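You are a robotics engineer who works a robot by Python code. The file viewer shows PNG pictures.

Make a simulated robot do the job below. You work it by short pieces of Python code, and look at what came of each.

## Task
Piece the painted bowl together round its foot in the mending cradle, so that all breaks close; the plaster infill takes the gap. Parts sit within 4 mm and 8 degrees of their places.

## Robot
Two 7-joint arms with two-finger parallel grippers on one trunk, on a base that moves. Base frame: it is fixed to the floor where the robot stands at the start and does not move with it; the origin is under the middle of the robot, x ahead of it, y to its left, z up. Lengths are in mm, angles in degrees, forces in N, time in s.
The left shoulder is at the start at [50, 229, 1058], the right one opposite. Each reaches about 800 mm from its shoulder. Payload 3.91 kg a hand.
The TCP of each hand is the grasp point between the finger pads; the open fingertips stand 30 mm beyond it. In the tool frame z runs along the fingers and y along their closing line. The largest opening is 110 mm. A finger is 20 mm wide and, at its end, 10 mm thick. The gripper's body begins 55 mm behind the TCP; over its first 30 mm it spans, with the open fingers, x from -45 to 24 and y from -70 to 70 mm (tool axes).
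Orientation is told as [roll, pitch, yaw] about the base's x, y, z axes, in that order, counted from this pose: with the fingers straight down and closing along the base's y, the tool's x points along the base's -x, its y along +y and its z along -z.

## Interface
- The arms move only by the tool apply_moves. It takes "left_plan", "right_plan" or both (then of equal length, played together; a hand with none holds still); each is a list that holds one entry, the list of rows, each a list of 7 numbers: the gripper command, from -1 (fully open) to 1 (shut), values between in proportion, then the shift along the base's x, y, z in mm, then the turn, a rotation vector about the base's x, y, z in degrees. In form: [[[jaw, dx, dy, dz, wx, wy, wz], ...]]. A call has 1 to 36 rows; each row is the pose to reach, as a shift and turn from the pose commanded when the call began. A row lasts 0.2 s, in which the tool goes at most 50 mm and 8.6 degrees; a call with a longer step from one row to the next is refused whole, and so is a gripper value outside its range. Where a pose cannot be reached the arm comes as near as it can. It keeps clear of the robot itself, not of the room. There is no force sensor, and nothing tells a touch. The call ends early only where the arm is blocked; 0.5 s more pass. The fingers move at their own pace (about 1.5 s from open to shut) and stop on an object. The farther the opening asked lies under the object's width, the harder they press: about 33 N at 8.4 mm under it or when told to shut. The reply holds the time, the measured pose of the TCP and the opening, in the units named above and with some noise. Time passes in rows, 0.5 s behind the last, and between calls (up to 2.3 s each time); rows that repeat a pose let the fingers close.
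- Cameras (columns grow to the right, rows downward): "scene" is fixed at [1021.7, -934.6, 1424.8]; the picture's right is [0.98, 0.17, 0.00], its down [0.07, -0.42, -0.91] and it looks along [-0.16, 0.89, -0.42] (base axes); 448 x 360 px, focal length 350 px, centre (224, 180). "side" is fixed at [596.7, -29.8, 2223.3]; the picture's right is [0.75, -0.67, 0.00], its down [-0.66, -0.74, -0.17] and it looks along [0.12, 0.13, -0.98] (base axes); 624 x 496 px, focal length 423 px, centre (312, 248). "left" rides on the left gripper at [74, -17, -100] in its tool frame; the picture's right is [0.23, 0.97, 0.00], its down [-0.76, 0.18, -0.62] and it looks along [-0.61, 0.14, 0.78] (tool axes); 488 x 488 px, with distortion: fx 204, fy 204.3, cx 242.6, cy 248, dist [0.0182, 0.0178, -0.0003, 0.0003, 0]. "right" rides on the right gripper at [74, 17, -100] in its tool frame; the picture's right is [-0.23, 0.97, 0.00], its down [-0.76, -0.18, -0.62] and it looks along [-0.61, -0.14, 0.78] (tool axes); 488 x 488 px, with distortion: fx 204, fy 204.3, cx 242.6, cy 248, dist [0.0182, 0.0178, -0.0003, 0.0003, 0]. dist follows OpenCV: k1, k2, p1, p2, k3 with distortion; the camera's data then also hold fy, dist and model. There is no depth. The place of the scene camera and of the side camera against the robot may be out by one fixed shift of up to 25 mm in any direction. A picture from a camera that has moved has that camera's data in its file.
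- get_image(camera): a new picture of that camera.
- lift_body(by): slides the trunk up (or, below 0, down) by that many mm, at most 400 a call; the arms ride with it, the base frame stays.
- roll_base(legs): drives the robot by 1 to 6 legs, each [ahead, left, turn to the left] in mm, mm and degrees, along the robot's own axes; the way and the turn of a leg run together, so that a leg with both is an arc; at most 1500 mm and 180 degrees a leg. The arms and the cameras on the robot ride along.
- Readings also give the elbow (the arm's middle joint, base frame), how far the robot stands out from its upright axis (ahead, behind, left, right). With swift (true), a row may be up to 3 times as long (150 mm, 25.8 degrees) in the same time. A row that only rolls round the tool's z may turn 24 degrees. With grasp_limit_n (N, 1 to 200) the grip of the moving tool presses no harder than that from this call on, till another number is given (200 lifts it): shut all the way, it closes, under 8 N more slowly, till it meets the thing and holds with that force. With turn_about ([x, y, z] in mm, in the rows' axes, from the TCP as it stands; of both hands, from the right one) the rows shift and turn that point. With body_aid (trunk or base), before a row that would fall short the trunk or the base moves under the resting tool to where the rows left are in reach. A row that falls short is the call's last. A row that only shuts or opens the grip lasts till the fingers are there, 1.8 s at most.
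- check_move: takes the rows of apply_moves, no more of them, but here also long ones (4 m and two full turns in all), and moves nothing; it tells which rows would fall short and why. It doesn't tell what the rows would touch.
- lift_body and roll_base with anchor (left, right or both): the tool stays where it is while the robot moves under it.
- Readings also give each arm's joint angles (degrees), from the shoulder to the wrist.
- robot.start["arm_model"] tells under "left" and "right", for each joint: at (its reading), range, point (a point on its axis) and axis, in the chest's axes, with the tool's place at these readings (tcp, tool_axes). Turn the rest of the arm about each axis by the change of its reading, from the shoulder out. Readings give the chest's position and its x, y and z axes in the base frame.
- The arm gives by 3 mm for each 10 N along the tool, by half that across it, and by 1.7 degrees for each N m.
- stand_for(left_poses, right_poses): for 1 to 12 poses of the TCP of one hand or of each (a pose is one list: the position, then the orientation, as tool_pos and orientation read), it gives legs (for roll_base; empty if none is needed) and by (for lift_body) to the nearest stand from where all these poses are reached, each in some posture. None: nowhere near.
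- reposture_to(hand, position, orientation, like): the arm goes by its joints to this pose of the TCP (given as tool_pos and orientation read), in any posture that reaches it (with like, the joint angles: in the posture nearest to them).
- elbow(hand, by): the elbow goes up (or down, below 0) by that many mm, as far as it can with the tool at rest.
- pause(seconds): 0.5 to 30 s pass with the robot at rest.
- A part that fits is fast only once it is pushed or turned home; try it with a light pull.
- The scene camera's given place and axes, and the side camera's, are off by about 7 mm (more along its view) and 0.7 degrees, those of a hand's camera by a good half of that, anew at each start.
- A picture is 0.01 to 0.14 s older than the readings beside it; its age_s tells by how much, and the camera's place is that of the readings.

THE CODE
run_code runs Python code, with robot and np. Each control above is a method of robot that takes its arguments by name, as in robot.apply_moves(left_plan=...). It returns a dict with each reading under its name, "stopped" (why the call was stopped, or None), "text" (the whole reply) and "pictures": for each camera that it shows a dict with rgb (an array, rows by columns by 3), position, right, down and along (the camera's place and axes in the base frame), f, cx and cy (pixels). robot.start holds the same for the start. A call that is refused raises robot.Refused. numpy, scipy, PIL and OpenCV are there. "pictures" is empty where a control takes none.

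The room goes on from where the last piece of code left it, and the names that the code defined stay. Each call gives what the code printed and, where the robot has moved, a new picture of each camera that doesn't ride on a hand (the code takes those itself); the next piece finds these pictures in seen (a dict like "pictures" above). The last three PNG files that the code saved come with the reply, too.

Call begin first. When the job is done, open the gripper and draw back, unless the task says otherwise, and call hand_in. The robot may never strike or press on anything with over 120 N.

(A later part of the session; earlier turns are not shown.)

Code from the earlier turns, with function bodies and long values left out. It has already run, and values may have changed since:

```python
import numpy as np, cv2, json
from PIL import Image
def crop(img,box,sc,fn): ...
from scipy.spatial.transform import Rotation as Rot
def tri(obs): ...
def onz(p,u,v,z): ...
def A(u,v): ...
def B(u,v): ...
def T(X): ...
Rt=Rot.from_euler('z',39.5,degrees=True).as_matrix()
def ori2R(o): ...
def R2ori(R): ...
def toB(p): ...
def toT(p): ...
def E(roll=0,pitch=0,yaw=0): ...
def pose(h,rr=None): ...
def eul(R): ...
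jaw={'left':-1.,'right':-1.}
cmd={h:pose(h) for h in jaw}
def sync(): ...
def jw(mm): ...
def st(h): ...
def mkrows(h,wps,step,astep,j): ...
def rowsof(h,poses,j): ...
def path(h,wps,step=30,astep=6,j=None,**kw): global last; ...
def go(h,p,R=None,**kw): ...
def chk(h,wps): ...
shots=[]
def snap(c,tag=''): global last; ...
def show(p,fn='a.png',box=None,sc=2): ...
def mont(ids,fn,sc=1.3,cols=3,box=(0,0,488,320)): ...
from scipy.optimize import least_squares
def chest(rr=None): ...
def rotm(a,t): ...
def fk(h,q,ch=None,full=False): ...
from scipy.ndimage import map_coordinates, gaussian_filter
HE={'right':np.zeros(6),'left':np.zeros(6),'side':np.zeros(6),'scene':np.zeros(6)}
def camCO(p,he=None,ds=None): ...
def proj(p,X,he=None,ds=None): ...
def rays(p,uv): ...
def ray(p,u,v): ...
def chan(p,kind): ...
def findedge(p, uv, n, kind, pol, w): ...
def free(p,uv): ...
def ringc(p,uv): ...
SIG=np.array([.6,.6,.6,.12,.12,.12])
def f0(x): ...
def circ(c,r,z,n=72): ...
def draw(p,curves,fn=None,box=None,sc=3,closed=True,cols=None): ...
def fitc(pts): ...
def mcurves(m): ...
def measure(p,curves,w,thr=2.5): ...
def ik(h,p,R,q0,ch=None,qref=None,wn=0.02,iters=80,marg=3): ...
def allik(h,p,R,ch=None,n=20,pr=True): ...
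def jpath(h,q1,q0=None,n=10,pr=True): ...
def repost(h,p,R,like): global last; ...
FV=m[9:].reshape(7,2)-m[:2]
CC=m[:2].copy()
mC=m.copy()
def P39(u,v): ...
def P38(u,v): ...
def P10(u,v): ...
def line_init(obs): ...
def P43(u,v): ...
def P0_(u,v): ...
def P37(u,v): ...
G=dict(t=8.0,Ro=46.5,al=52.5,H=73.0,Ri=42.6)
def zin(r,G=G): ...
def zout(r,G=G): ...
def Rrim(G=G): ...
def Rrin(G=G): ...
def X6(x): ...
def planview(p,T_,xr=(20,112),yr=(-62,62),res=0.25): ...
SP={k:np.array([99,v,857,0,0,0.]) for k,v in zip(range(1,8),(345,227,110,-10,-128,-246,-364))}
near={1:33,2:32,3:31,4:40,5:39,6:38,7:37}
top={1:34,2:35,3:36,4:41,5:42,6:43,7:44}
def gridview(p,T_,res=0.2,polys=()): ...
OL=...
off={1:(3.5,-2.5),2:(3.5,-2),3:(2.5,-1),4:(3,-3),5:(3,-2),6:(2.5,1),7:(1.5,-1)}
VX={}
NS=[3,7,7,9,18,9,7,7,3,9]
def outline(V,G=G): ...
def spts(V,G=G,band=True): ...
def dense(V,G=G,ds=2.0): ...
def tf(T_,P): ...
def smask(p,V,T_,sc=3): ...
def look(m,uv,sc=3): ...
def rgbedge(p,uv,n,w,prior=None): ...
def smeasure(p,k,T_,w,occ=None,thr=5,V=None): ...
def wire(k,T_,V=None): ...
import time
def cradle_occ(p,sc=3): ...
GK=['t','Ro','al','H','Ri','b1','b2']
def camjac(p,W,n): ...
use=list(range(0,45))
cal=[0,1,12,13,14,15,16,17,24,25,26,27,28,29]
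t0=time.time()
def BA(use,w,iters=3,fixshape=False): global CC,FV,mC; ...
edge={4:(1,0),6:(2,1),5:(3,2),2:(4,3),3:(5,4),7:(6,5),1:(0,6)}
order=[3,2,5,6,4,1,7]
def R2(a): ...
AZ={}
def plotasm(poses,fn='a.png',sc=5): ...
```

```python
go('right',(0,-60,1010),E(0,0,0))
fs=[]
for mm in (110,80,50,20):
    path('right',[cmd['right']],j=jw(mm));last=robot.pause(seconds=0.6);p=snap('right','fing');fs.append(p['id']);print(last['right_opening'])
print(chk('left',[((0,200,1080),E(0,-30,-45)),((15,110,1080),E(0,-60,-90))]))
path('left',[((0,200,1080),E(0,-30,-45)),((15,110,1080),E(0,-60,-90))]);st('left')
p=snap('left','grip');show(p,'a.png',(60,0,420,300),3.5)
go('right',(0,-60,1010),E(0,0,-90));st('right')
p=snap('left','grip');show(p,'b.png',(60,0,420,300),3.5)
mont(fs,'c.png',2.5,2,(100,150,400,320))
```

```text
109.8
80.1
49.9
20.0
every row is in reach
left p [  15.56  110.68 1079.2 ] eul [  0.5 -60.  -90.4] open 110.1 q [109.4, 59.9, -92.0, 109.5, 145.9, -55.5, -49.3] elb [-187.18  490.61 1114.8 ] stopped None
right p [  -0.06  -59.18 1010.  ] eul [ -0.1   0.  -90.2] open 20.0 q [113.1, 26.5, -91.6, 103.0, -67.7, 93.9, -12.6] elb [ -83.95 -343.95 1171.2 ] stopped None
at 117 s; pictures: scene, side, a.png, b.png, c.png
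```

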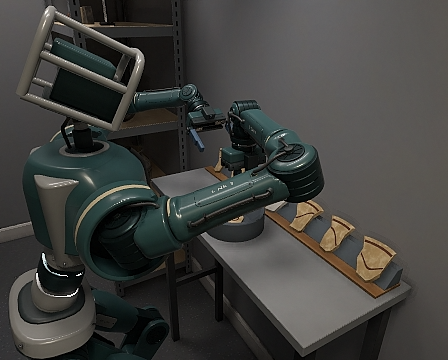

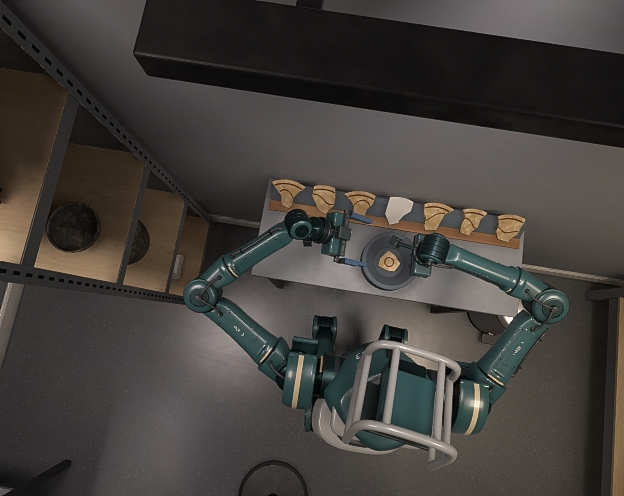

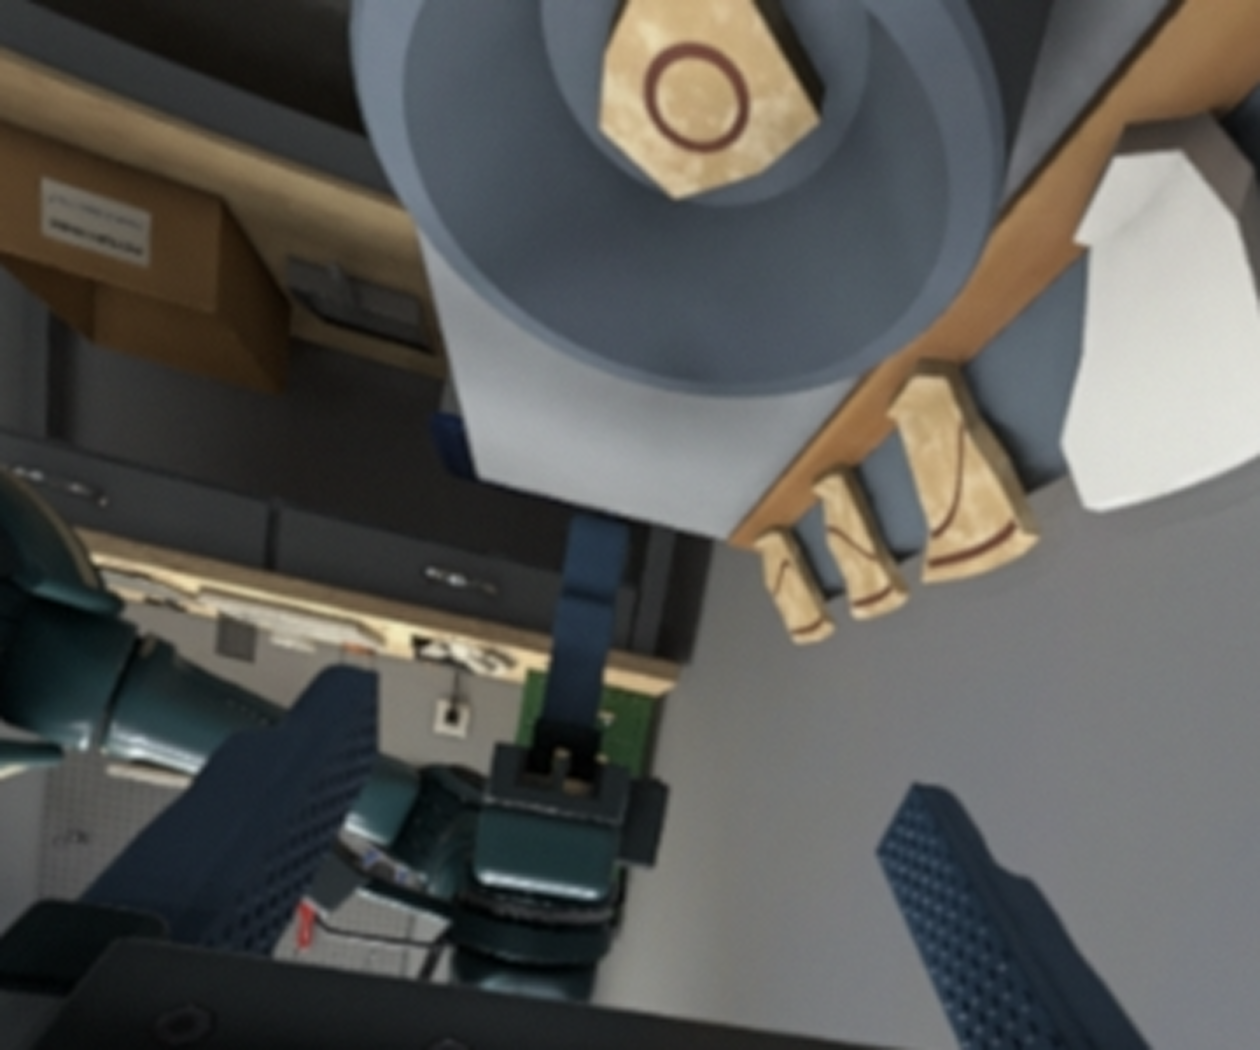

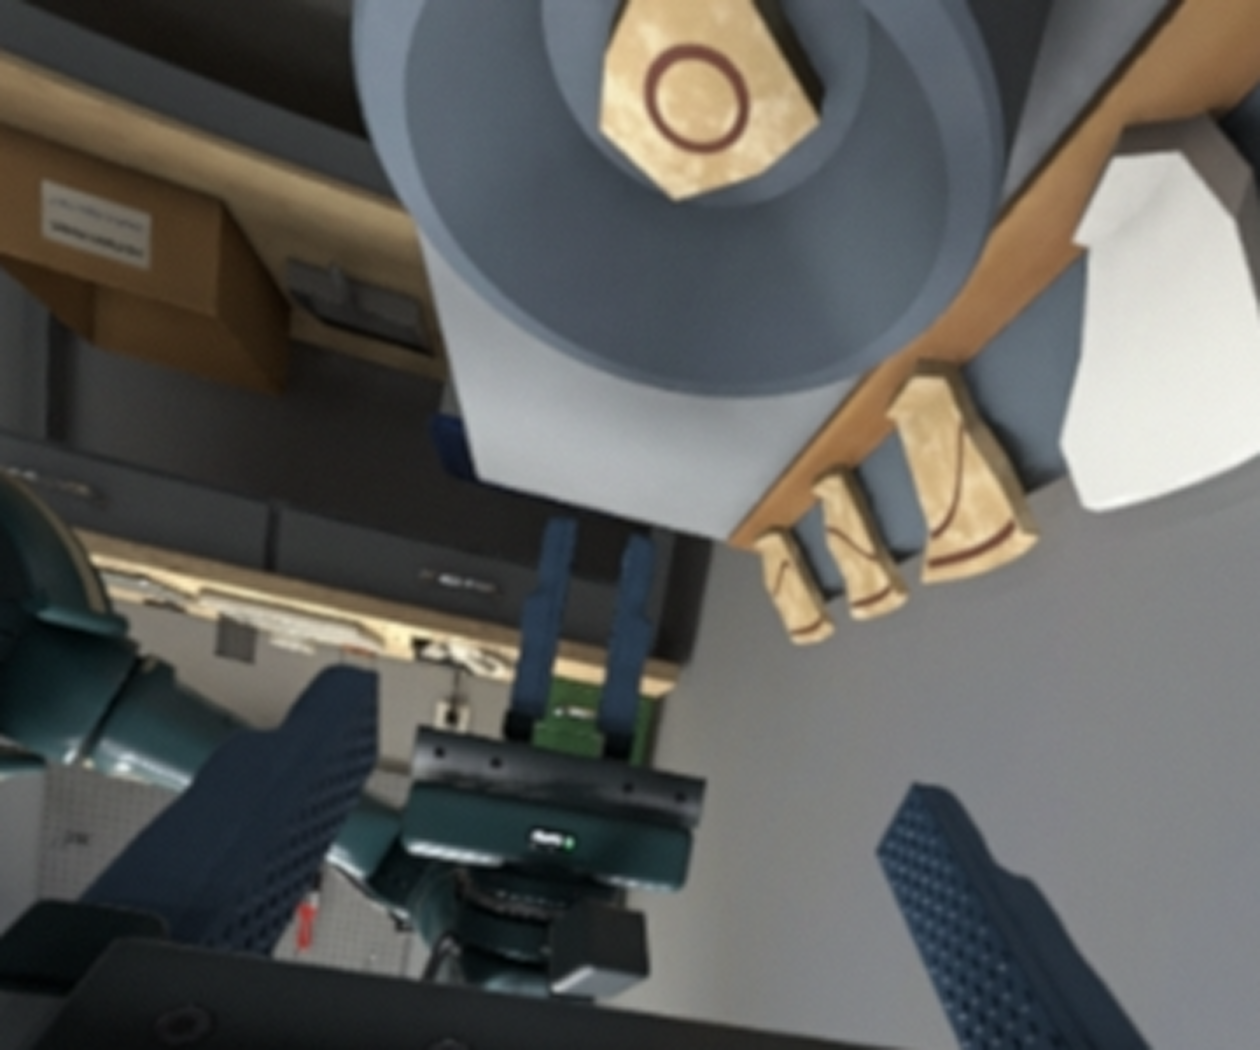

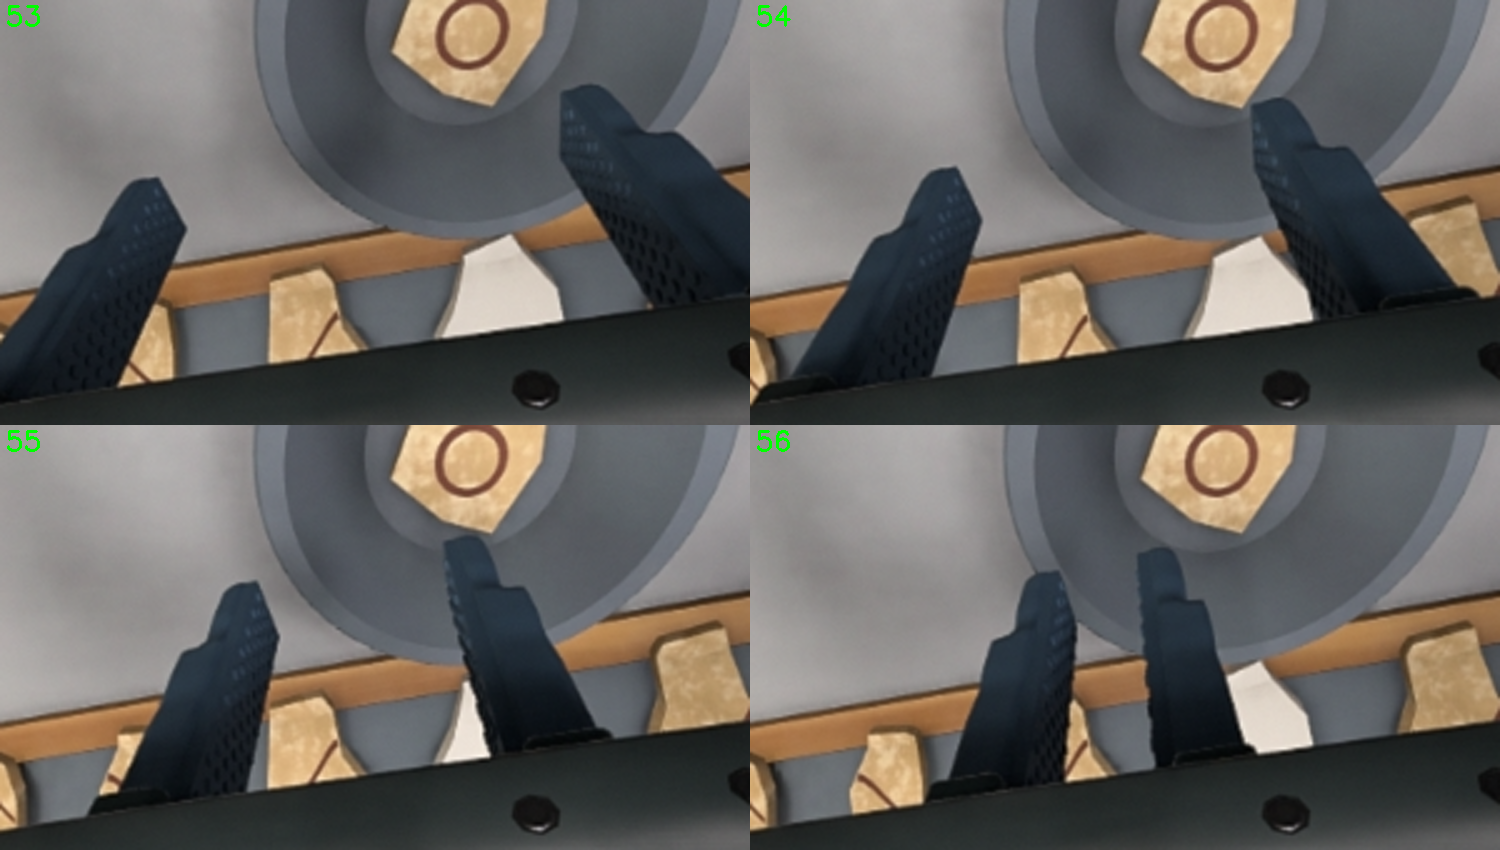

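```python
def onplane(p,u,v,T_,ax,val):
    o,d=ray(p,u,v);o=(o-T_[0])@T_[1];d=d@T_[1];return o+d*(val-o[ax])/d[ax]
p=shots[53];Tt=(p['tp'],p['tR'])
for uv,y in [((157,178),-54.9),((186,229),-54.9),((561,93),54.9),((560,154),54.9),((118,386),-54.9),((652,306),54.9)]:
    print(onplane(p,100+(uv[0]+.5)/2.5-.5,150+(uv[1]+.5)/2.5-.5,Tt,1,y))
p=shots[54];Tt=(p['tp'],p['tR'])
for uv,y in [((956,167),-40),((982,219),-40),((1251,105),40),((1253,165),40)]:
    print(onplane(p,100+(uv[0]-750+.5)/2.5-.5,150+(uv[1]+.5)/2.5-.5,Tt,1,y))
Ta=(shots[56]['tp'],shots[56]['tR']);Tb=pose('right')
def cA(u,v):return 60+(u+.5)/3.5-.5,(v+.5)/3.5-.5
print('side view')
for uv,y in [((573,514),22),((629,522),22),((560,592),25),((497,743),58),((635,765),58),((472,880),58),((610,902),58),((668,785),30),((655,866),30),((455,940),20),((606,965),20),((345,815),30),((305,890),30),((418,770),30)]: print(uv,onplane(shots[57],*cA(*uv),Ta,1,y))
print('front view')
for uv,x in [((550,517),10),((577,520),10),((527,592),10),((505,712),10),((420,728),24),((706,780),24),((402,840),24),((686,886),24),((550,992),95),((612,965),95),((650,975),70),((643,912),70),((555,905),70),((460,935),20)]: print(uv,onplane(shots[58],*cA(*uv),Tb,0,x))
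```

```text
[ 11.33 -54.9   27.5 ]
[ -7.41 -54.9   27.93]
[12.57 54.9  25.15]
[-4.4  54.9  24.74]
[ -7.92 -54.9  -28.68]
[ -5.93  54.9  -30.08]
[  9.93 -40.    27.17]
[ -8.89 -40.    27.95]
[11.92 40.   23.26]
[-6.34 40.   24.95]
side view
(573, 514) [10.8 22.  27.6]
(629, 522) [-9.37 22.   29.42]
(560, 592) [10.97 25.    0.06]
(497, 743) [ 22.57  58.   -56.62]
(635, 765) [-23.11  58.   -55.37]
(472, 880) [  23.86   58.   -102.64]
(610, 902) [ -23.1    58.   -102.75]
(668, 785) [-40.12  30.   -60.53]
(655, 866) [-41.02  30.   -91.74]
(455, 940) [  29.75   20.   -134.87]
(606, 965) [ -30.59   20.   -136.23]
(345, 815) [ 73.38  30.   -91.98]
(305, 890) [  83.75   30.   -121.41]
(418, 770) [ 50.6   30.   -71.51]
front view
(550, 517) [ 10.   -20.72  28.4 ]
(577, 520) [ 10.   -10.73  29.65]
(527, 592) [ 10.   -24.82   0.43]
(505, 712) [ 10.   -26.01 -44.96]
(420, 728) [ 24.   -54.14 -57.14]
(706, 780) [ 24.    54.45 -56.09]
(402, 840) [ 24.   -54.89 -98.99]
(686, 886) [ 24.    54.93 -98.46]
(550, 992) [  95.      4.94 -125.37]
(612, 965) [  95.     21.57 -114.56]
(650, 975) [  70.     38.39 -123.2 ]
(643, 912) [  70.     31.99 -102.35]
(555, 905) [  70.      3.12 -104.65]
(460, 935) [  20.    -29.   -132.87]
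at 117 s; pictures: none, as the robot has not moved
```

```python
def lineinit(obs):
    A_=[];b_=[]
    for p,u,v in obs:
        o,d=ray(p,u,v);o=o-[0.0048*o[1],0,0];d=d-[0.0048*d[1],0,0];n=np.array([d[2],-d[0]]);n/=np.linalg.norm(n);A_.append(n);b_.append(n@o[[0,2]])
    x=np.linalg.lstsq(np.array(A_),np.array(b_),rcond=None)[0];return x,np.array(A_)@x-b_
print('board front bottom',lineinit([P43(700,216),P0_(420,214),P37(400,54),P38(300,88)]))
print('slope base',lineinit([P43(820,317),P0_(440,266),P37(850,176),P38(430,270)]))
print('slope top',lineinit([P43(820,466),P37(900,475),P38(920,392),P39(920,400),P10(850,450)]))
print('back top',lineinit([P43(850,531),P0_(650,343),P37(900,533),P38(920,450),P39(920,457),P10(880,512)]))
def P7(u,v):return (shots[7],(u+.5)/3-.5,(v+.5)/3-.5)
def P6(u,v):return (shots[6],(u+.5)/3-.5,(v+.5)/3-.5)
print('back top corner',tri([P7(894,563),P6(652,617),P37(380,651)]))
print('slope base corner',tri([P7(873,379),P6(615,451),P37(294,352),P43(149,466)]))
print('table corner',onz(*P7(831,538),852.7))
for z in (0,80,100): print(z,onz(*P7(600,98),z),onz(*P7(600,138),z),onz(shots[18],300,54,z),onz(shots[18],300,66,z))
def prism_com(k):
    P=dense(VX[k])[0][:,:2];xs,ys=np.meshgrid(np.arange(20,105,.5),np.arange(-65,65,.5));from matplotlib.path import Path
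    m=Path(P).contains_points(np.c_[xs.ravel(),ys.ravel()]);x,y=xs.ravel()[m],ys.ravel()[m];r=np.hypot(x,y);h=zin(r)-zout(r)
    return np.array([(x*h).sum(),(y*h).sum(),((zin(r)+zout(r))/2*h).sum()])/h.sum(),h.sum()*.25/1000
try:
    for k in VX: print(k,*prism_com(k),np.round(VX[k],1).tolist())
except Exception as e: print(e)
ls=[np.array([[u_+0.0048*v,v,z_] for v in np.linspace(-420,0,30)]) for u_,z_ in((150.9,858.7),(150.9+41/1.303,899.7),(150.9+41/1.303+12,899.7))]
draw(shots[38],ls,'a.png',(50,20,488,240),3.3,closed=False)
```

```text
board front bottom (array([118.96, 848.12]), array([ 0.22,  0.09, -0.74,  0.43]))
slope base (array([152.37, 856.77]), array([ 0.37,  0.29, -0.61, -0.04]))
slope top (array([175.57, 910.34]), array([ 0.01,  0.9 , -0.23, -0.47, -0.21]))
back top (array([202.18, 901.99]), array([ 1.07,  2.28, -0.78, -0.2 , -1.14, -1.19]))
back top corner (array([ 198.56, -421.15,  901.61]), array([0.21, 0.49, 0.4 ]))
slope base corner (array([ 149.04, -420.59,  859.44]), array([0.08, 0.15, 0.3 , 0.09]))
table corner [ 220.56 -440.04  852.7 ]
0 [ 210.72 -591.32    0.  ] [ 241.26 -604.55    0.  ] [240.35 626.67   0.  ] [271.57 642.37   0.  ]
80 [ 196.94 -581.89   80.  ] [ 225.25 -594.15   80.  ] [223.88 611.52  80.  ] [252.81 626.07  80.  ]
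100 [ 193.5  -579.54  100.  ] [ 221.24 -591.55  100.  ] [219.76 607.73 100.  ] [248.12 622.   100.  ]
No module named 'matplotlib'
at 117 s; pictures: a.png
```

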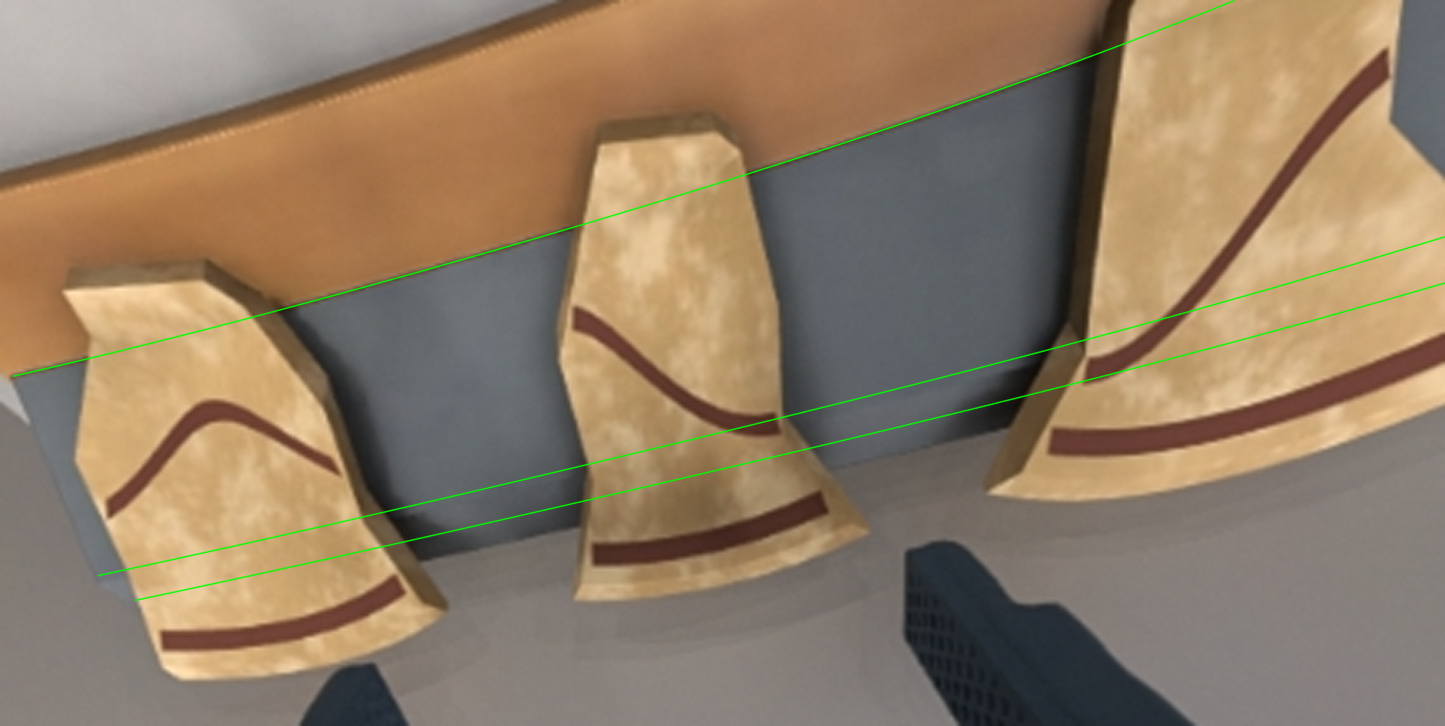

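```python
# shift sherd frames so that the knee matches the cradle (origin = bowl axis when seated)
PM={}
def mkmask(k):
    P=dense(VX[k],ds=1.0)[0][:,:2];m=np.zeros((1200,1600),np.uint8)
    cv2.fillPoly(m,[np.round(np.c_[(P[:,1]+80)*10,P[:,0]*10]*16).astype(np.int32)],1,shift=4)
    PM[k]=(cv2.distanceTransform(1-m,cv2.DIST_L2,5)-cv2.distanceTransform(m,cv2.DIST_L2,5))/10
def sdf2(k,P):
    return PM[k][np.clip(np.round(P[...,0]*10).astype(int),0,1199),np.clip(np.round((P[...,1]+80)*10).astype(int),0,1599)]
def sdf(k,P):
    r=np.hypot(P[...,0],P[...,1]);ca=np.cos(np.radians(G['al']));ta=np.tan(np.radians(G['al']))
    d_out=np.maximum(-P[...,2],((r-G['Ro'])*ta-P[...,2])*ca)
    d_in=np.minimum(P[...,2]-G['t'],(P[...,2]-G['t']-(r-G['Ri'])*ta)*ca)
    return np.maximum.reduce([sdf2(k,P),d_out,d_in,P[...,2]-G['H']])
def sdf_cradle(P):
    r=np.hypot(P[...,0]-CC[0],P[...,1]-CC[1]);z=P[...,2]-mC[8];ta=(mC[6]-mC[8])/(mC[5]-mC[7]);ca=1/np.hypot(1,ta)
    return np.maximum.reduce([np.minimum(z,(z-(r-mC[7])*ta)*ca),P[...,2]-mC[6],r-91])
COM={}
for k in VX:
    mkmask(k);xs,ys=np.meshgrid(np.arange(20,105,.5),np.arange(-65,65,.5));P=np.c_[xs.ravel(),ys.ravel()];P=P[sdf2(k,P)<0];r=np.hypot(*P.T);h=zin(r)-zout(r)
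    COM[k]=np.array([(P[:,0]*h).sum(),(P[:,1]*h).sum(),((zin(r)+zout(r))/2*h).sum()])/h.sum();print(k,COM[k],h.sum()*.25/1000)
WV={}
for k in (1,2,3,5,6,7):
    ths=np.radians(np.arange(-34,34.1,1.0));rs=np.arange(50,86,0.1);Tg,Rg=np.meshgrid(ths,rs,indexing='ij')
    P=np.stack([Rg*np.cos(Tg),Rg*np.sin(Tg),zin(Rg)],-1);ins=sdf2(k,P)<-1.5;lo=[];hi=[]
    for i in (near[k],top[k]):
        p=shots[i];uv=proj(p,tf(X6(SP[k]),P.reshape(-1,3))).reshape(Tg.shape+(2,)).astype(np.float32)
        a=cv2.remap(p['rgb'][...,1].astype(np.float32),uv[...,0],uv[...,1],cv2.INTER_CUBIC);a=gaussian_filter(a,(0,1.5))
        for j in range(len(ths)):
            if ins[j].sum()<30: continue
            b=np.where(ins[j],a[j],999);c=b.argmin()
            if c<25 or c>len(rs)-26 or not ins[j,c-18:c+19].all(): continue
            gr=np.gradient(a[j]);l=c-25+gr[c-25:c].argmin();h=c+gr[c:c+25].argmax()
            if a[j,c]<0.7*min(a[j,c-25],a[j,c+25]): lo.append((ths[j],rs[l]));hi.append((ths[j],rs[h]))
    lo=np.array(lo);hi=np.array(hi);good=np.ones(len(lo),bool);mid=(lo[:,1]+hi[:,1])/2
    for it in range(4):
        c=np.polyfit(lo[good,0],mid[good],5);e=np.polyval(c,lo[:,0])-mid;good=np.abs(e)<max(0.3,2.5*e[good].std())
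    wd=np.median(hi[good,1]-lo[good,1]);WV[k]=(c,wd,lo[good,0].min(),lo[good,0].max());print(k,good.sum(),len(good),e[good].std(),wd,np.degrees(WV[k][2:]))
def wavepts(k,n=16):
    c,wd,t0,t1=WV[k];t=np.linspace(t0+.02,t1-.02,n);o=[]
    for tt in(t,t+.002):
        r=np.r_[np.polyval(c,tt)-wd/2,np.polyval(c,tt)+wd/2];t2=np.r_[tt,tt];o.append(np.c_[r*np.cos(t2),r*np.sin(t2),zin(r)])
    return o
Image.fromarray(np.vstack([draw(shots[i],sum([[tf(X6(SP[k]),wavepts(k)[0][:16]),tf(X6(SP[k]),wavepts(k)[0][16:])] for k in ks],[]),box=(0,20,488,250),sc=2.8,closed=False) for i,ks in((38,(7,5,6)),(32,(1,2,3)))])).save('a.png')
```

```text
1 [71.9  -0.52 40.5 ] 40.72209228368717
2 [69.3  -0.5  36.75] 41.333955612515226
3 [70.75  0.12 38.94] 40.54815575295502
4 [69.38 -0.4  37.2 ] 42.591701894093774
5 [69.8  -0.71 37.55] 40.95647459850838
6 [70.35  0.34 36.94] 33.92164078269314
7 [69.24 -0.27 36.92] 43.747114305940386
1 78 78 0.1073213540022777 2.9000000000000448 [-17.  21.]
2 113 113 0.07666644503144951 2.80000000000004 [-30.  26.]
3 80 80 0.08866584150883842 2.900000000000041 [-23.  16.]
5 79 80 0.08140886590942638 3.0000000000000426 [-20.  19.]
6 74 74 0.0595066936178086 3.0000000000000426 [-21.  15.]
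7 105 106 0.0774963418677856 3.0000000000000426 [-27.  25.]
at 117 s; pictures: a.png
```

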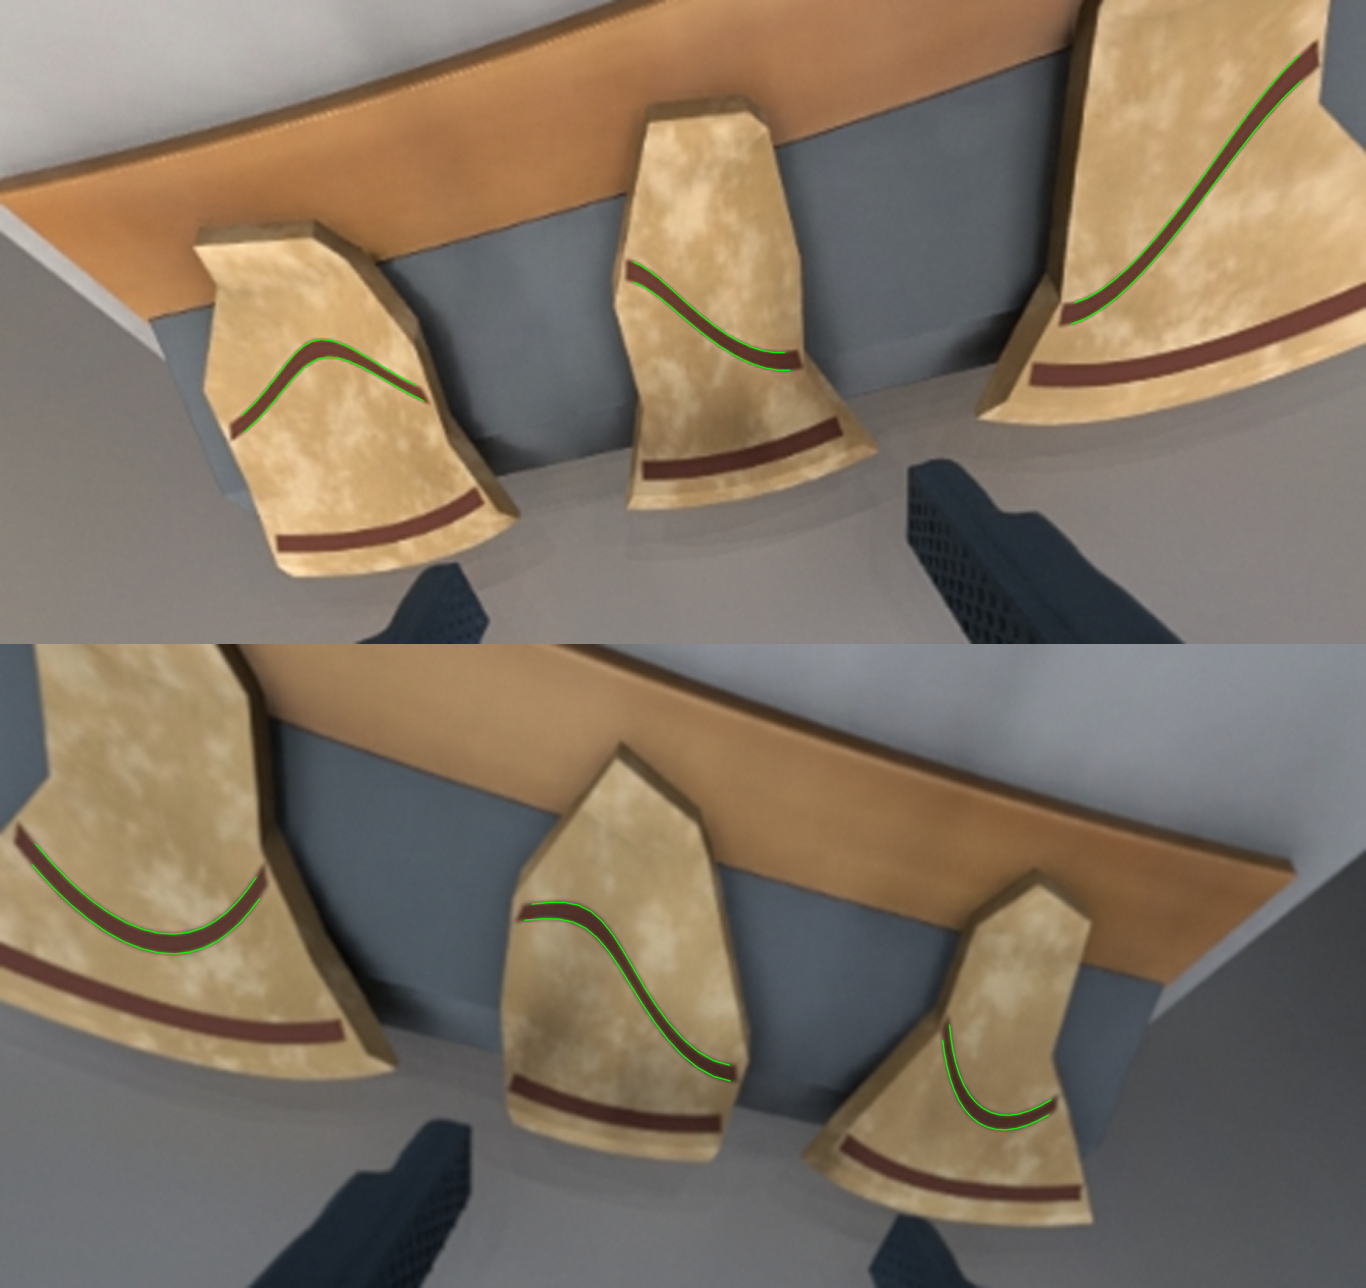

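```python
def T2(d,a,z=None): return (np.array([CC[0]+d[0],CC[1]+d[1],mC[8] if z is None else z]),Rot.from_euler('z',a,degrees=True).as_matrix())
def segd(P,V):
    # signed distance of points from polyline V (positive on the right of travel)
    best=np.full(len(P),1e9)
    for a,b in zip(V[:-1],V[1:]):
        t=np.clip((P-a)@(b-a)/((b-a)@(b-a)),0,1);d=P-(a+t[:,None]*(b-a));ds=np.linalg.norm(d,axis=1)*np.sign(d@np.array([(b-a)[1],-(b-a)[0]]))
        best=np.where(np.abs(ds)<np.abs(best),ds,best)
    return best
def gaps(x,sh):
    W={k:(VX[k]-[sh,0])@R2(x[3*i+2]).T+x[3*i:3*i+2] for i,k in enumerate(order)};gs=[];gf=[]
    for i,k in enumerate(order):
        n=order[(i+1)%7];L=W[k][5:];Rr=W[n][:5]
        P=np.vstack([a+np.array([.2,.5,.8])[:,None]*(b-a) for a,b in zip(Rr[:-1],Rr[1:])]);gs.append(segd(P,L))
        a,b=edge[k];P=W[k][0]+np.array([.1,.9])[:,None]*(W[k][9]-W[k][0]);gf.append(segd(P,FV[[a,b]]))
    return np.array(gs),np.array(gf)
sh=G['Ro']-mC[7]
def f(x):
    gs,gf=gaps(x,sh);return np.r_[(gs-gs.mean()).ravel()/.15,(gf-gf.mean()).ravel()/.15,x[0::3]/.2,x[1::3]/.2]
x0=np.concatenate([[0,0,AZ[k]] for k in order]);o=least_squares(f,x0);gs,gf=gaps(o.x,sh)
print(sh,o.x.reshape(7,3));print(gs,gs.mean());print(gf,gf.mean())
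TG={};AZ={}
for i,k in enumerate(order):
    AZ[k]=o.x[3*i+2];TG[k]=T2(o.x[3*i:3*i+2]+R2(AZ[k])@[-sh,0],AZ[k])
for k in order:
    a,b=edge[k];print(k,np.linalg.norm(VX[k][0]-VX[k][9]),np.linalg.norm(FV[a]-FV[b]))
```

```text
1.7134709267595767 [[  -0.01   -0.09  -58.91]
 [  -0.03    0.06   -7.11]
 [  -0.11   -0.09   45.17]
 [  -0.01   -0.09   91.59]
 [   0.02   -0.06  140.75]
 [  -0.14   -0.21 -166.32]
 [  -0.14    0.05 -112.33]]
[[0.5  0.45 0.41 0.45 0.44 0.44 0.3  0.36 0.43 0.46 0.47 0.47]
 [0.47 0.49 0.5  0.53 0.49 0.46 0.43 0.41 0.4  0.3  0.38 0.46]
 [0.56 0.55 0.54 0.51 0.43 0.36 0.42 0.44 0.46 0.41 0.39 0.38]
 [0.38 0.37 0.36 0.55 0.56 0.56 0.45 0.46 0.48 0.42 0.36 0.31]
 [0.41 0.41 0.41 0.47 0.39 0.31 0.44 0.42 0.41 0.46 0.48 0.49]
 [0.35 0.46 0.57 0.41 0.42 0.43 0.3  0.34 0.37 0.61 0.49 0.37]
 [0.38 0.4  0.43 0.54 0.49 0.43 0.38 0.36 0.33 0.28 0.46 0.63]] 0.4344723836485082
[[0.35 0.4 ]
 [0.13 0.21]
 [0.37 0.26]
 [0.38 0.36]
 [0.19 0.25]
 [0.19 0.31]
 [0.21 0.23]] 0.27541872451594224
3 31.47533644612674 31.860167334188112
2 24.48542262700387 24.725984341607962
5 36.23942192386068 36.31580964016733
6 24.80997327492312 25.27787574533173
4 30.74491505418942 31.108518675539514
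1 22.790133521732145 22.880760218756045
7 31.815817002381188 31.735006812932923
at 117 s; pictures: none, as the robot has not moved
```

```python
def mul(A_,B_): return (A_[0]+A_[1]@B_[0],A_[1]@B_[1])
def inv(A_): return (-A_[1].T@A_[0],A_[1].T)
def dT(A_,B_,c=(0,0,0)):
    "difference A-B in B's axes at point c"
    D=mul(inv(B_),A_);c=np.array(c,float);return np.r_[D[0]+D[1]@c-c,Rot.from_matrix(D[1]).as_rotvec(degrees=True)]
def pert(T_,x,c):
    Q=Rot.from_rotvec(x[3:],degrees=True).as_matrix();c=np.array(c,float);return mul(T_,(np.array(x[:3])+c-Q@c,Q))
def boxes(h,op,cam=True):
    o=op/2;sg=1 if h=='right' else -1;B_=[]
    for s_ in(1,-1):
        B_+=[((-10,10),sorted((s_*o,s_*(o+10))),(0,30)),((-10,10),sorted((s_*o,s_*(o+16))),(-56,1)),((-14,14),sorted((s_*o,s_*(o+17))),(-66,-45))]
    B_+=[((-24,24),(-56,56),(-104,-55)),((-45,-24),(-35,35),(-93,-58)),((-33,33),(-33,33),(-175,-104))]
    if cam:B_+=[((56,102),sorted((sg*-4,sg*40)),(-130,-92)),((24,70),sorted((sg*0,sg*25)),(-145,-110))]
    return np.array(B_,float)
def boxsdf(P,B_):
    c=B_.mean(2);e=(B_[:,:,1]-B_[:,:,0])/2;q=np.abs(P[:,None,:]-c)-e
    return (np.linalg.norm(np.maximum(q,0),axis=2)+np.minimum(q.max(2),0)).min(1)
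def boxpts(B_,st_=3.):
    out=[]
    for b in B_:
        g_=[np.linspace(a,c,int(np.ceil((c-a)/st_))+1) for a,c in b];P=np.stack(np.meshgrid(*g_,indexing='ij'),-1).reshape(-1,3)
        out.append(P[((P==b[:,0])|(P==b[:,1])).any(1)])
    return np.vstack(out)
def loc(T_,P): return (P-T_[0])@T_[1]
def hitbox(o,P,B_,infl):
    d=P-o;d=np.where(np.abs(d)<1e-9,1e-9,d);t1=(B_[None,:,:,0]-infl-o)/d[:,None,:];t2=(B_[None,:,:,1]+infl-o)/d[:,None,:]
    tn=np.minimum(t1,t2).max(2);tx=np.maximum(t1,t2).min(2);return ((tn<tx)&(tx>0)&(tn<1)).any(1)
OB={k:X6(SP[k]) for k in SP};held={}
def snap(c,tag=''):
    rr=robot.get_image(camera=c);p=dict(rr['pictures'][c]);p['position']=toT(p['position'])
    for k in('right','down','along'):p[k]=Rt.T@np.array(p[k])
    p['cam']=c;p['tag']=tag;p['ds']=np.zeros(6);p['hands']={h:(pose(h),last[h+'_opening']) for h in jaw}
    if c in jaw: p['tp'],p['tR']=pose(c);p['open']=last[c+'_opening']
    shots.append(p);p['id']=len(shots)-1
    return p
def occluded(p,W,skip,near_=2.5):
    C,o=camCO(p);oc=np.zeros(len(W),bool)
    for h,(Th,op) in p['hands'].items(): oc|=hitbox(loc(Th,o),loc(Th,W),boxes(h,op,h!=p['cam']),2.0)
    d=o-W;L=np.linalg.norm(d,axis=1);d/=L[:,None];ts=np.r_[np.arange(near_,30,1.5),np.arange(30,240,3.)];Q=W[:,None,:]+ts[None,:,None]*d[:,None,:];valid=ts[None,:]<L[:,None]
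    for k in OB:
        if k!=skip and np.linalg.norm(OB[k][0]-W.mean(0))<330: oc|=((sdf(k,loc(OB[k],Q))<0.7)&valid).any(1)
    oc|=((sdf_cradle(Q)<(0.5 if skip!=0 else -0.5))&valid&(ts[None,:]>4)).any(1)
    return oc
def sobs(p,k,w):
    T_=OB[k];P,P2,K,n0=spts(VX[k],G,k!=4)
    if k!=4:
        a,b=wavepts(k);P=np.vstack([P,a]);P2=np.vstack([P2,b]);K=np.r_[K,np.full(len(a),5)]
    else:
        t0,t1=np.arctan2(VX[4][4,1],VX[4][4,0])+.05,np.arctan2(VX[4][5,1],VX[4][5,0])-.05;t=np.linspace(t0,t1,14);rr=Rrin()
        P=np.vstack([P,np.c_[rr*np.cos(t),rr*np.sin(t),0*t+G['H']]]);P2=np.vstack([P2,np.c_[rr*np.cos(t+.002),rr*np.sin(t+.002),0*t+G['H']]]);K=np.r_[K,np.full(14,6)]
    W=tf(T_,P);C,o=camCO(p);Y=(W-o)@C
    if (Y[:,2]/np.linalg.norm(Y,axis=1)).min()<0.25: return None
    uv=proj(p,W)
    if ((np.abs(uv-244).max(1)<244)&(uv[:,1]<310)).mean()<0.2: return None
    t=proj(p,tf(T_,P2))-uv;t/=np.linalg.norm(t,axis=1)[:,None];n=np.c_[-t[:,1],t[:,0]]
    m=smask(p,VX[k],T_);sil=(look(m,uv+1.0*n)+look(m,uv-1.0*n)==1)&(look(m,uv+3*n)+look(m,uv-3*n)==1)
    ol=loc(T_,o);d=(P2-P)[:n0];nf=np.c_[d[:,1],-d[:,0],0*d[:,0]];nf/=np.linalg.norm(nf,axis=1)[:,None];facing=((ol-P[:n0])*nf).sum(1)>0
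    wid=np.abs(((uv[n0:2*n0]-uv[:n0])*n[:n0]).sum(1))
    r=np.hypot(P[:,0],P[:,1]);sa,ca=np.sin(np.radians(G['al'])),np.cos(np.radians(G['al']))
    nin=np.where(((r>G['Ri'])&(r<Rrin()+.01))[:,None],np.c_[-sa*P[:,0]/r,-sa*P[:,1]/r,np.full(len(r),ca)],[0,0,1.])
    dv=ol-P;dv/=np.linalg.norm(dv,axis=1)[:,None];topvis=(dv*nin).sum(1)
    Q=P[:,None,:]+np.arange(3,110,2.)[None,:,None]*dv[:,None,:];selfo=(sdf(k,Q)<-0.4).any(1)
    use=np.zeros(len(P),bool)
    use[:n0]=np.where(K[:n0]==2,sil[:n0],np.where(facing,(wid>3.0)&((topvis[:n0]>0.2)|sil[:n0]),sil[:n0]&(wid>0.5)))
    use[n0:2*n0]=(K[n0:2*n0]==1)&sil[n0:2*n0]&((wid>3.0)|~facing)
    use[2*n0:]=(K[2*n0:]>0)&(topvis[2*n0:]>0.3)
    use&=~selfo
    # seams: drop edges with a neighbour (or the foot) right beside them
    Wn=tf(T_,P[:n0]+nf*2.5-[0,0,2]);nb=np.zeros(n0,bool)
    for j in OB:
        if j!=k: nb|=sdf(j,loc(OB[j],Wn))<1.0
    nb|=np.array([cv2.pointPolygonTest((FV+CC).astype(np.float32),(float(a[0]),float(a[1])),True)>-0.5 and a[2]<mC[2]+1 for a in Wn])
    use[:n0]&=~nb;use[n0:2*n0]&=~nb
    use[use]&=~occluded(p,W[use],k) if use.any() else use[use]
    q,gv,ok=rgbedge(p,uv,n,w)
    # painted lines: polarity known
    pl=(K>=3)&(K<=5)
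    if pl.any():
        Pr=P[pl].copy();rr=np.hypot(Pr[:,0],Pr[:,1]);Pr[:,:2]*=((rr+.1)/rr)[:,None];Pr[:,2]=zin(rr+.1)
        sg=np.sign(((proj(p,tf(T_,Pr))-uv[pl])*n[pl]).sum(1));pol=np.r_[-np.ones(14),np.ones(14),-np.ones(16),np.ones(16)]
        n[pl]*=(sg*pol)[:,None];q[pl],gv[pl],ok[pl]=findedge(p,uv[pl],n[pl],'g',1,w)
    ok&=use&(gv>np.where(K==6,2,4))
    return (P[ok],q[ok],n[ok]) if ok.sum()>=8 else None
def cobs(p,w):
    cv_=mcurves(mC);W=np.concatenate([c[0] for c in cv_]);C,o=camCO(p);Y=(W-o)@C;front=(Y[:,2]/np.linalg.norm(Y,axis=1))>0.4
    if front.mean()<0.5: return None
    q,n,ok=measure_nf(p,cv_,w);ok&=front
    if ok.any(): ok[ok]&=~occluded(p,W[ok],0,1.0)
    for k in OB: ok&=sdf(k,loc(OB[k],W))>2.5
    ok[108:148]&=~np.array([cv2.pointPolygonTest(proj(p,np.c_[FV+CC,np.full(7,mC[2])]).astype(np.float32),(float(a[0]),float(a[1])),True)>-3 for a in q[108:148]])
    return (W[ok],q[ok],n[ok]) if ok.sum()>=10 else None
def measure_nf(p,curves,w,thr=2.0):
    obs=[]
    for P,N,Tn,kind,pol in curves:
        uv=np.clip(proj(p,P),-50,600);t=proj(p,P+Tn*0.1)-proj(p,P);t/=np.linalg.norm(t,axis=1)[:,None];n=np.c_[-t[:,1],t[:,0]]
        n*=np.sign(((proj(p,P+N*0.1)-proj(p,P))*n).sum(1))[:,None]
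        q,gv,ok=findedge(p,uv,n,kind,pol,w);obs.append((q,n,ok&(gv>thr)))
    return [np.concatenate([o[k] for o in obs]) for k in range(3)]
def fit(ps,free_,ws=(4,3,2,1.5),pr=True,dsig=1.3):
    """free_: {k:(sig_mm,sig_deg)}"""
    ks=list(free_);T0={k:OB[k] for k in ks};N=6*len(ks)+6*len(ps)
    for w in ws:
        ob={}
        for j,p in enumerate(ps):
            for k in OB:
                r_=sobs(p,k,w)
                if r_ is not None: ob[j,k]=r_
            r_=cobs(p,min(w,3))
            if r_ is not None: ob[j,0]=r_
        for it in range(3):
            Hh=np.zeros((N,N));gg=np.zeros(N);stat={}
            for (j,k),(P,q,n) in ob.items():
                p=ps[j];W=P if k==0 else tf(OB[k],P);e0,JX,Jc=camjac(p,W,n);e=((e0-q)*n).sum(1);ii=6*len(ks)+6*j+np.arange(6);J=Jc
                if k in free_:
                    JL=JX@OB[k][1];J=np.c_[JL,np.cross(P-COM[k],JL)*np.pi/180,Jc];ii=np.r_[6*ks.index(k)+np.arange(6),ii]
                wt=1/.5**2/(1+(e/(0.3*w))**2);Hh[np.ix_(ii,ii)]+=J.T@(J*wt[:,None]);gg[ii]+=J.T@(wt*e);stat[ps[j]['cam'][0]+str(k)]=(len(e),round(float(np.median(np.abs(e))),2))
            for a,k in enumerate(ks):
                sg=np.repeat(free_[k],3);ii=6*a+np.arange(6);Hh[ii,ii]+=1/sg**2;gg[ii]+=dT(OB[k],T0[k],COM[k])/sg**2
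            for j,p in enumerate(ps):
                ii=6*len(ks)+6*j+np.arange(6);Hh[ii,ii]+=1/(SIG*dsig)**2;gg[ii]+=p['ds']/(SIG*dsig)**2
            dx=-np.linalg.solve(Hh,gg)
            for a,k in enumerate(ks):OB[k]=pert(OB[k],dx[6*a:6*a+6],COM[k])
            for j,p in enumerate(ps):p['ds']=p['ds']+dx[6*len(ks)+6*j:6*len(ks)+6*j+6]
    sd=np.sqrt(np.diag(np.linalg.inv(Hh)))
    if pr:
        print(' fit',stat)
        for a,k in enumerate(ks):print('  obj',k,'moved',dT(OB[k],T0[k],COM[k]),'sd',sd[6*a:6*a+6])
        for p in ps:print('  ds',p['cam'],p['ds'])
    return stat
def view(p,fn=None,ks=None,box=(60,20,430,310),sc=3,extra=()):
    cs=[];cols=[];C,o=camCO(p)
    for k in (ks if ks is not None else []):
        a,b=wire(k,OB[k]);Y=(a-o)@C
        if (Y[:,2]/np.linalg.norm(Y,axis=1)).min()>0.3: cs+=[a,b];cols+=[(0,255,0),(255,0,255)]
    for e in extra: cs.append(e);cols.append((0,255,255))
    return draw(p,cs,fn,box,sc,cols=cols)
def settle(h,p,R,n=3,tol=.35,atol=.25,**kw):
    p=np.array(p,float)
    for i in range(n):
        pp,RR=pose(h);e=p-pp;Q=R@RR.T
        if np.linalg.norm(e)<tol and np.degrees(Rot.from_matrix(Q).magnitude())<atol: break
        go(h,cmd[h][0]+e,Q@cmd[h][1],**kw)
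    pp,RR=pose(h);return np.r_[pp-p,Rot.from_matrix(RR@R.T).as_rotvec(degrees=True)]
def grip(h,mm,lim=None,wait=2):
    global last
    kw={} if lim is None else {'grasp_limit_n':lim}
    jaw[h]=jw(mm);last=robot.apply_moves(**{h+'_plan':[[[jaw[h],0,0,0,0,0,0]]*wait]},**kw);return last[h+'_opening']
def sdf_rack(P):
    u=P[...,0]-0.0048*P[...,1];z=P[...,2]-858.7
    return np.minimum(np.maximum(z,118-u),np.maximum.reduce([(z-(u-150.9)*1.303)*0.609,z-42,u-202,150-u]))
def clear(h,T_,op,skip=()):
    W=tf(T_,boxpts(boxes(h,op)));out={'wall':230-W[:,0].max(),'table':W[:,2].min()-851,'rack':sdf_rack(W).min(),'cradle':sdf_cradle(W).min()}
    for k in OB:
        if k not in skip:
            d=sdf(k,loc(OB[k],W)).min()
            if d<25: out[k]=d
    return {a:round(float(b),1) for a,b in out.items()}
def wgrasp(xc,yc,zc,pitch,yaw=0):
    R=E(0,pitch,yaw);return (np.array([xc,yc,zc],float)-30*R[:,2],R)
# test on a fresh picture
go('right',(40,-300,1060),E(0,-10,0));grip('right',110)
path('left',[((20,200,1060),E(0,-20,-40)),((120,227,1000),E(0,-15,0))]);grip('left',90);st('left')
p=snap('left');fit([p],{2:(3,3)});view(p,'a.png',[1,2,3])
GA={2:wgrasp(73.6,1.65,46.0,-15)}
print(clear('left',mul(OB[2],GA[2]),86));OB2=OB[2];OB[2]=TG[2];print(clear('left',mul(OB[2],GA[2]),84));OB[2]=OB2
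```

```text
left p [ 120.02  228.29 1000.3 ] eul [  0.1 -14.7  -0.2] open 89.8 q [129.7, 41.2, -122.9, 95.9, 107.7, -73.1, 46.1] elb [-154.45  425.14 1207.1 ] stopped None
 fit {'l1': (94, 0.09), 'l2': (116, 0.06), 'l3': (121, 0.06), 'l4': (50, 0.12)}
  obj 2 moved [-0.33 -0.08  0.42  0.17 -0.48  0.3 ] sd [0.31 0.16 0.32 0.87 0.58 0.88]
  ds left [ 0.    0.87  0.46 -0.11  0.01 -0.08]
{'wall': 33.5, 'table': 51.3, 'rack': 5.7, 'cradle': 107.8, 1: 8.9, 2: 5.9, 3: 8.7}
{'wall': 128.4, 'table': 58.8, 'rack': 51.1, 'cradle': 2.6, 2: 4.9}
at 127 s; pictures: scene, side, a.png
```

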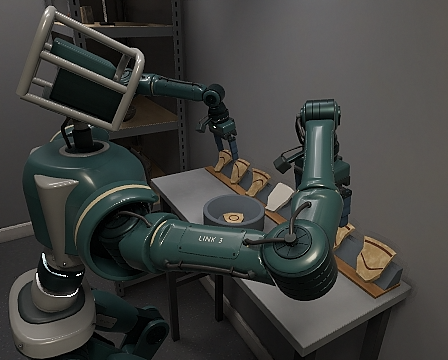

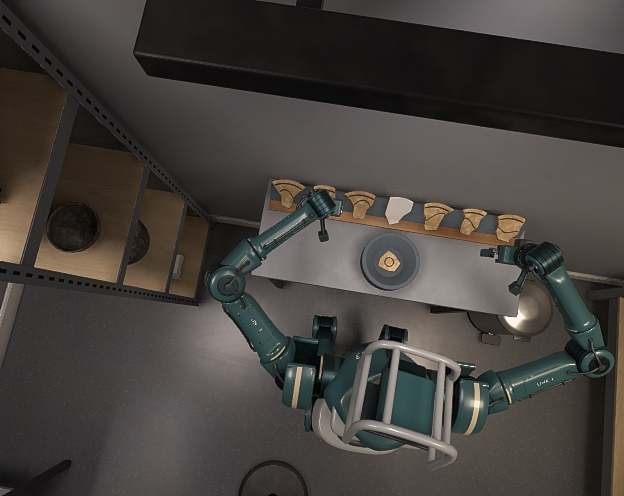

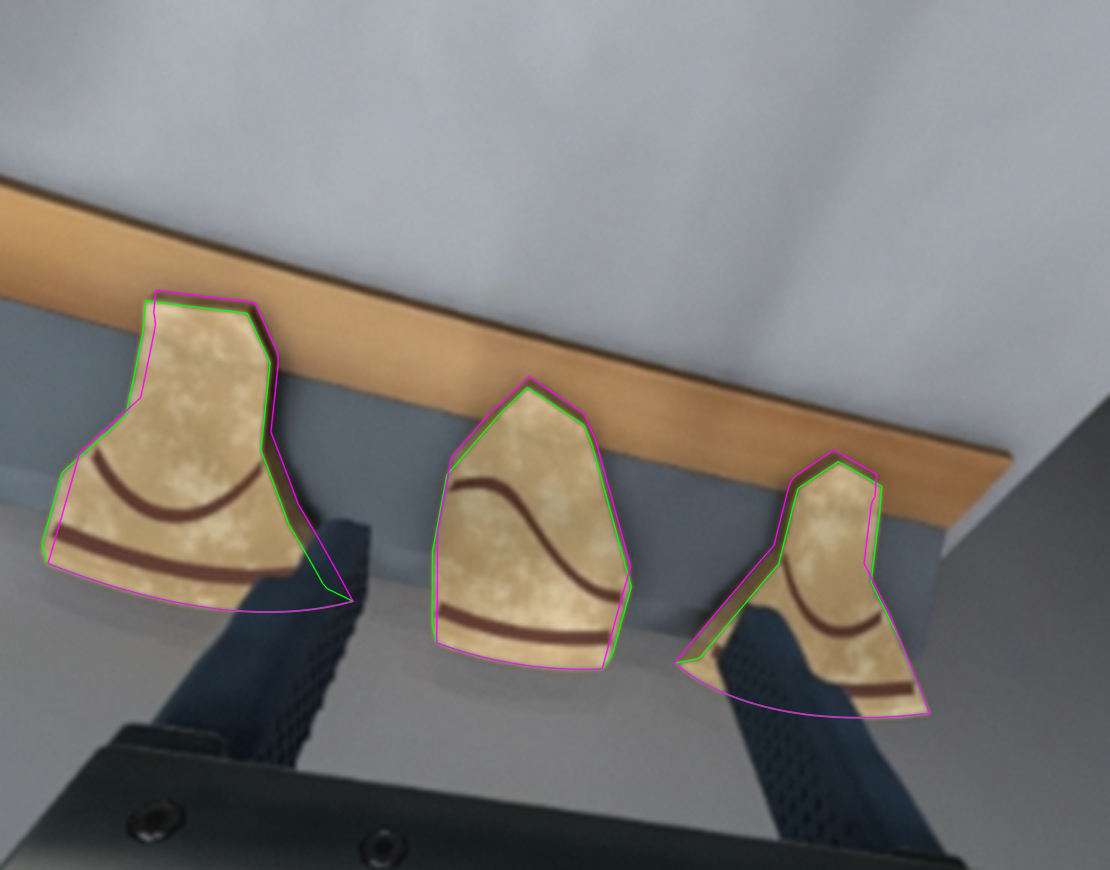

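```python
def vhand(p):
    C1,o1=camCO(p);C0_,o0=camCO(p,None,np.zeros(6));return mul(mul((o1,C1),inv((o0,C0_))),(p['tp'],p['tR']))
def back(T_,d): return (T_[0]-d*T_[1][:,2],T_[1])
def up(T_,d): return (T_[0]+[0,0,d],T_[1])
OB[2]=X6(SP[2]);Tg=mul(OB[2],GA[2])
grip('left',86)
go('left',*back(Tg,35));print(settle('left',*back(Tg,35)))
p=snap('left');fit([p],{});print('hand err',dT(vhand(p),back(Tg,35)))
go('left',cmd['left'][0]+35*Tg[1][:,2],step=8);print(dT(pose('left'),Tg));print(settle('left',*Tg))
p=snap('left');fit([p],{});print('hand err',dT(vhand(p),Tg));view(p,'a.png',[2])
```

```text
[-1.93  1.17 -0.45 -0.06  0.46 -0.37]
 fit {'l1': (121, 0.1), 'l2': (135, 0.08), 'l3': (161, 0.1)}
  ds left [ 0.39  1.37  0.41 -0.15 -0.03 -0.06]
hand err [ 0.5   1.84 -0.78  0.18  0.31  0.32]
[ 2.24  1.57 -0.13  0.16  0.36  0.35]
[-0.71 -0.56  0.44 -0.06 -0.24 -0.27]
 fit {'l1': (123, 0.12), 'l2': (141, 0.09), 'l3': (141, 0.13)}
  ds left [ 0.41  1.46 -0.19  0.23  0.09 -0.18]
hand err [ 0.13  0.17 -1.35  0.23 -0.02  0.05]
at 133 s; pictures: scene, side, a.png
```

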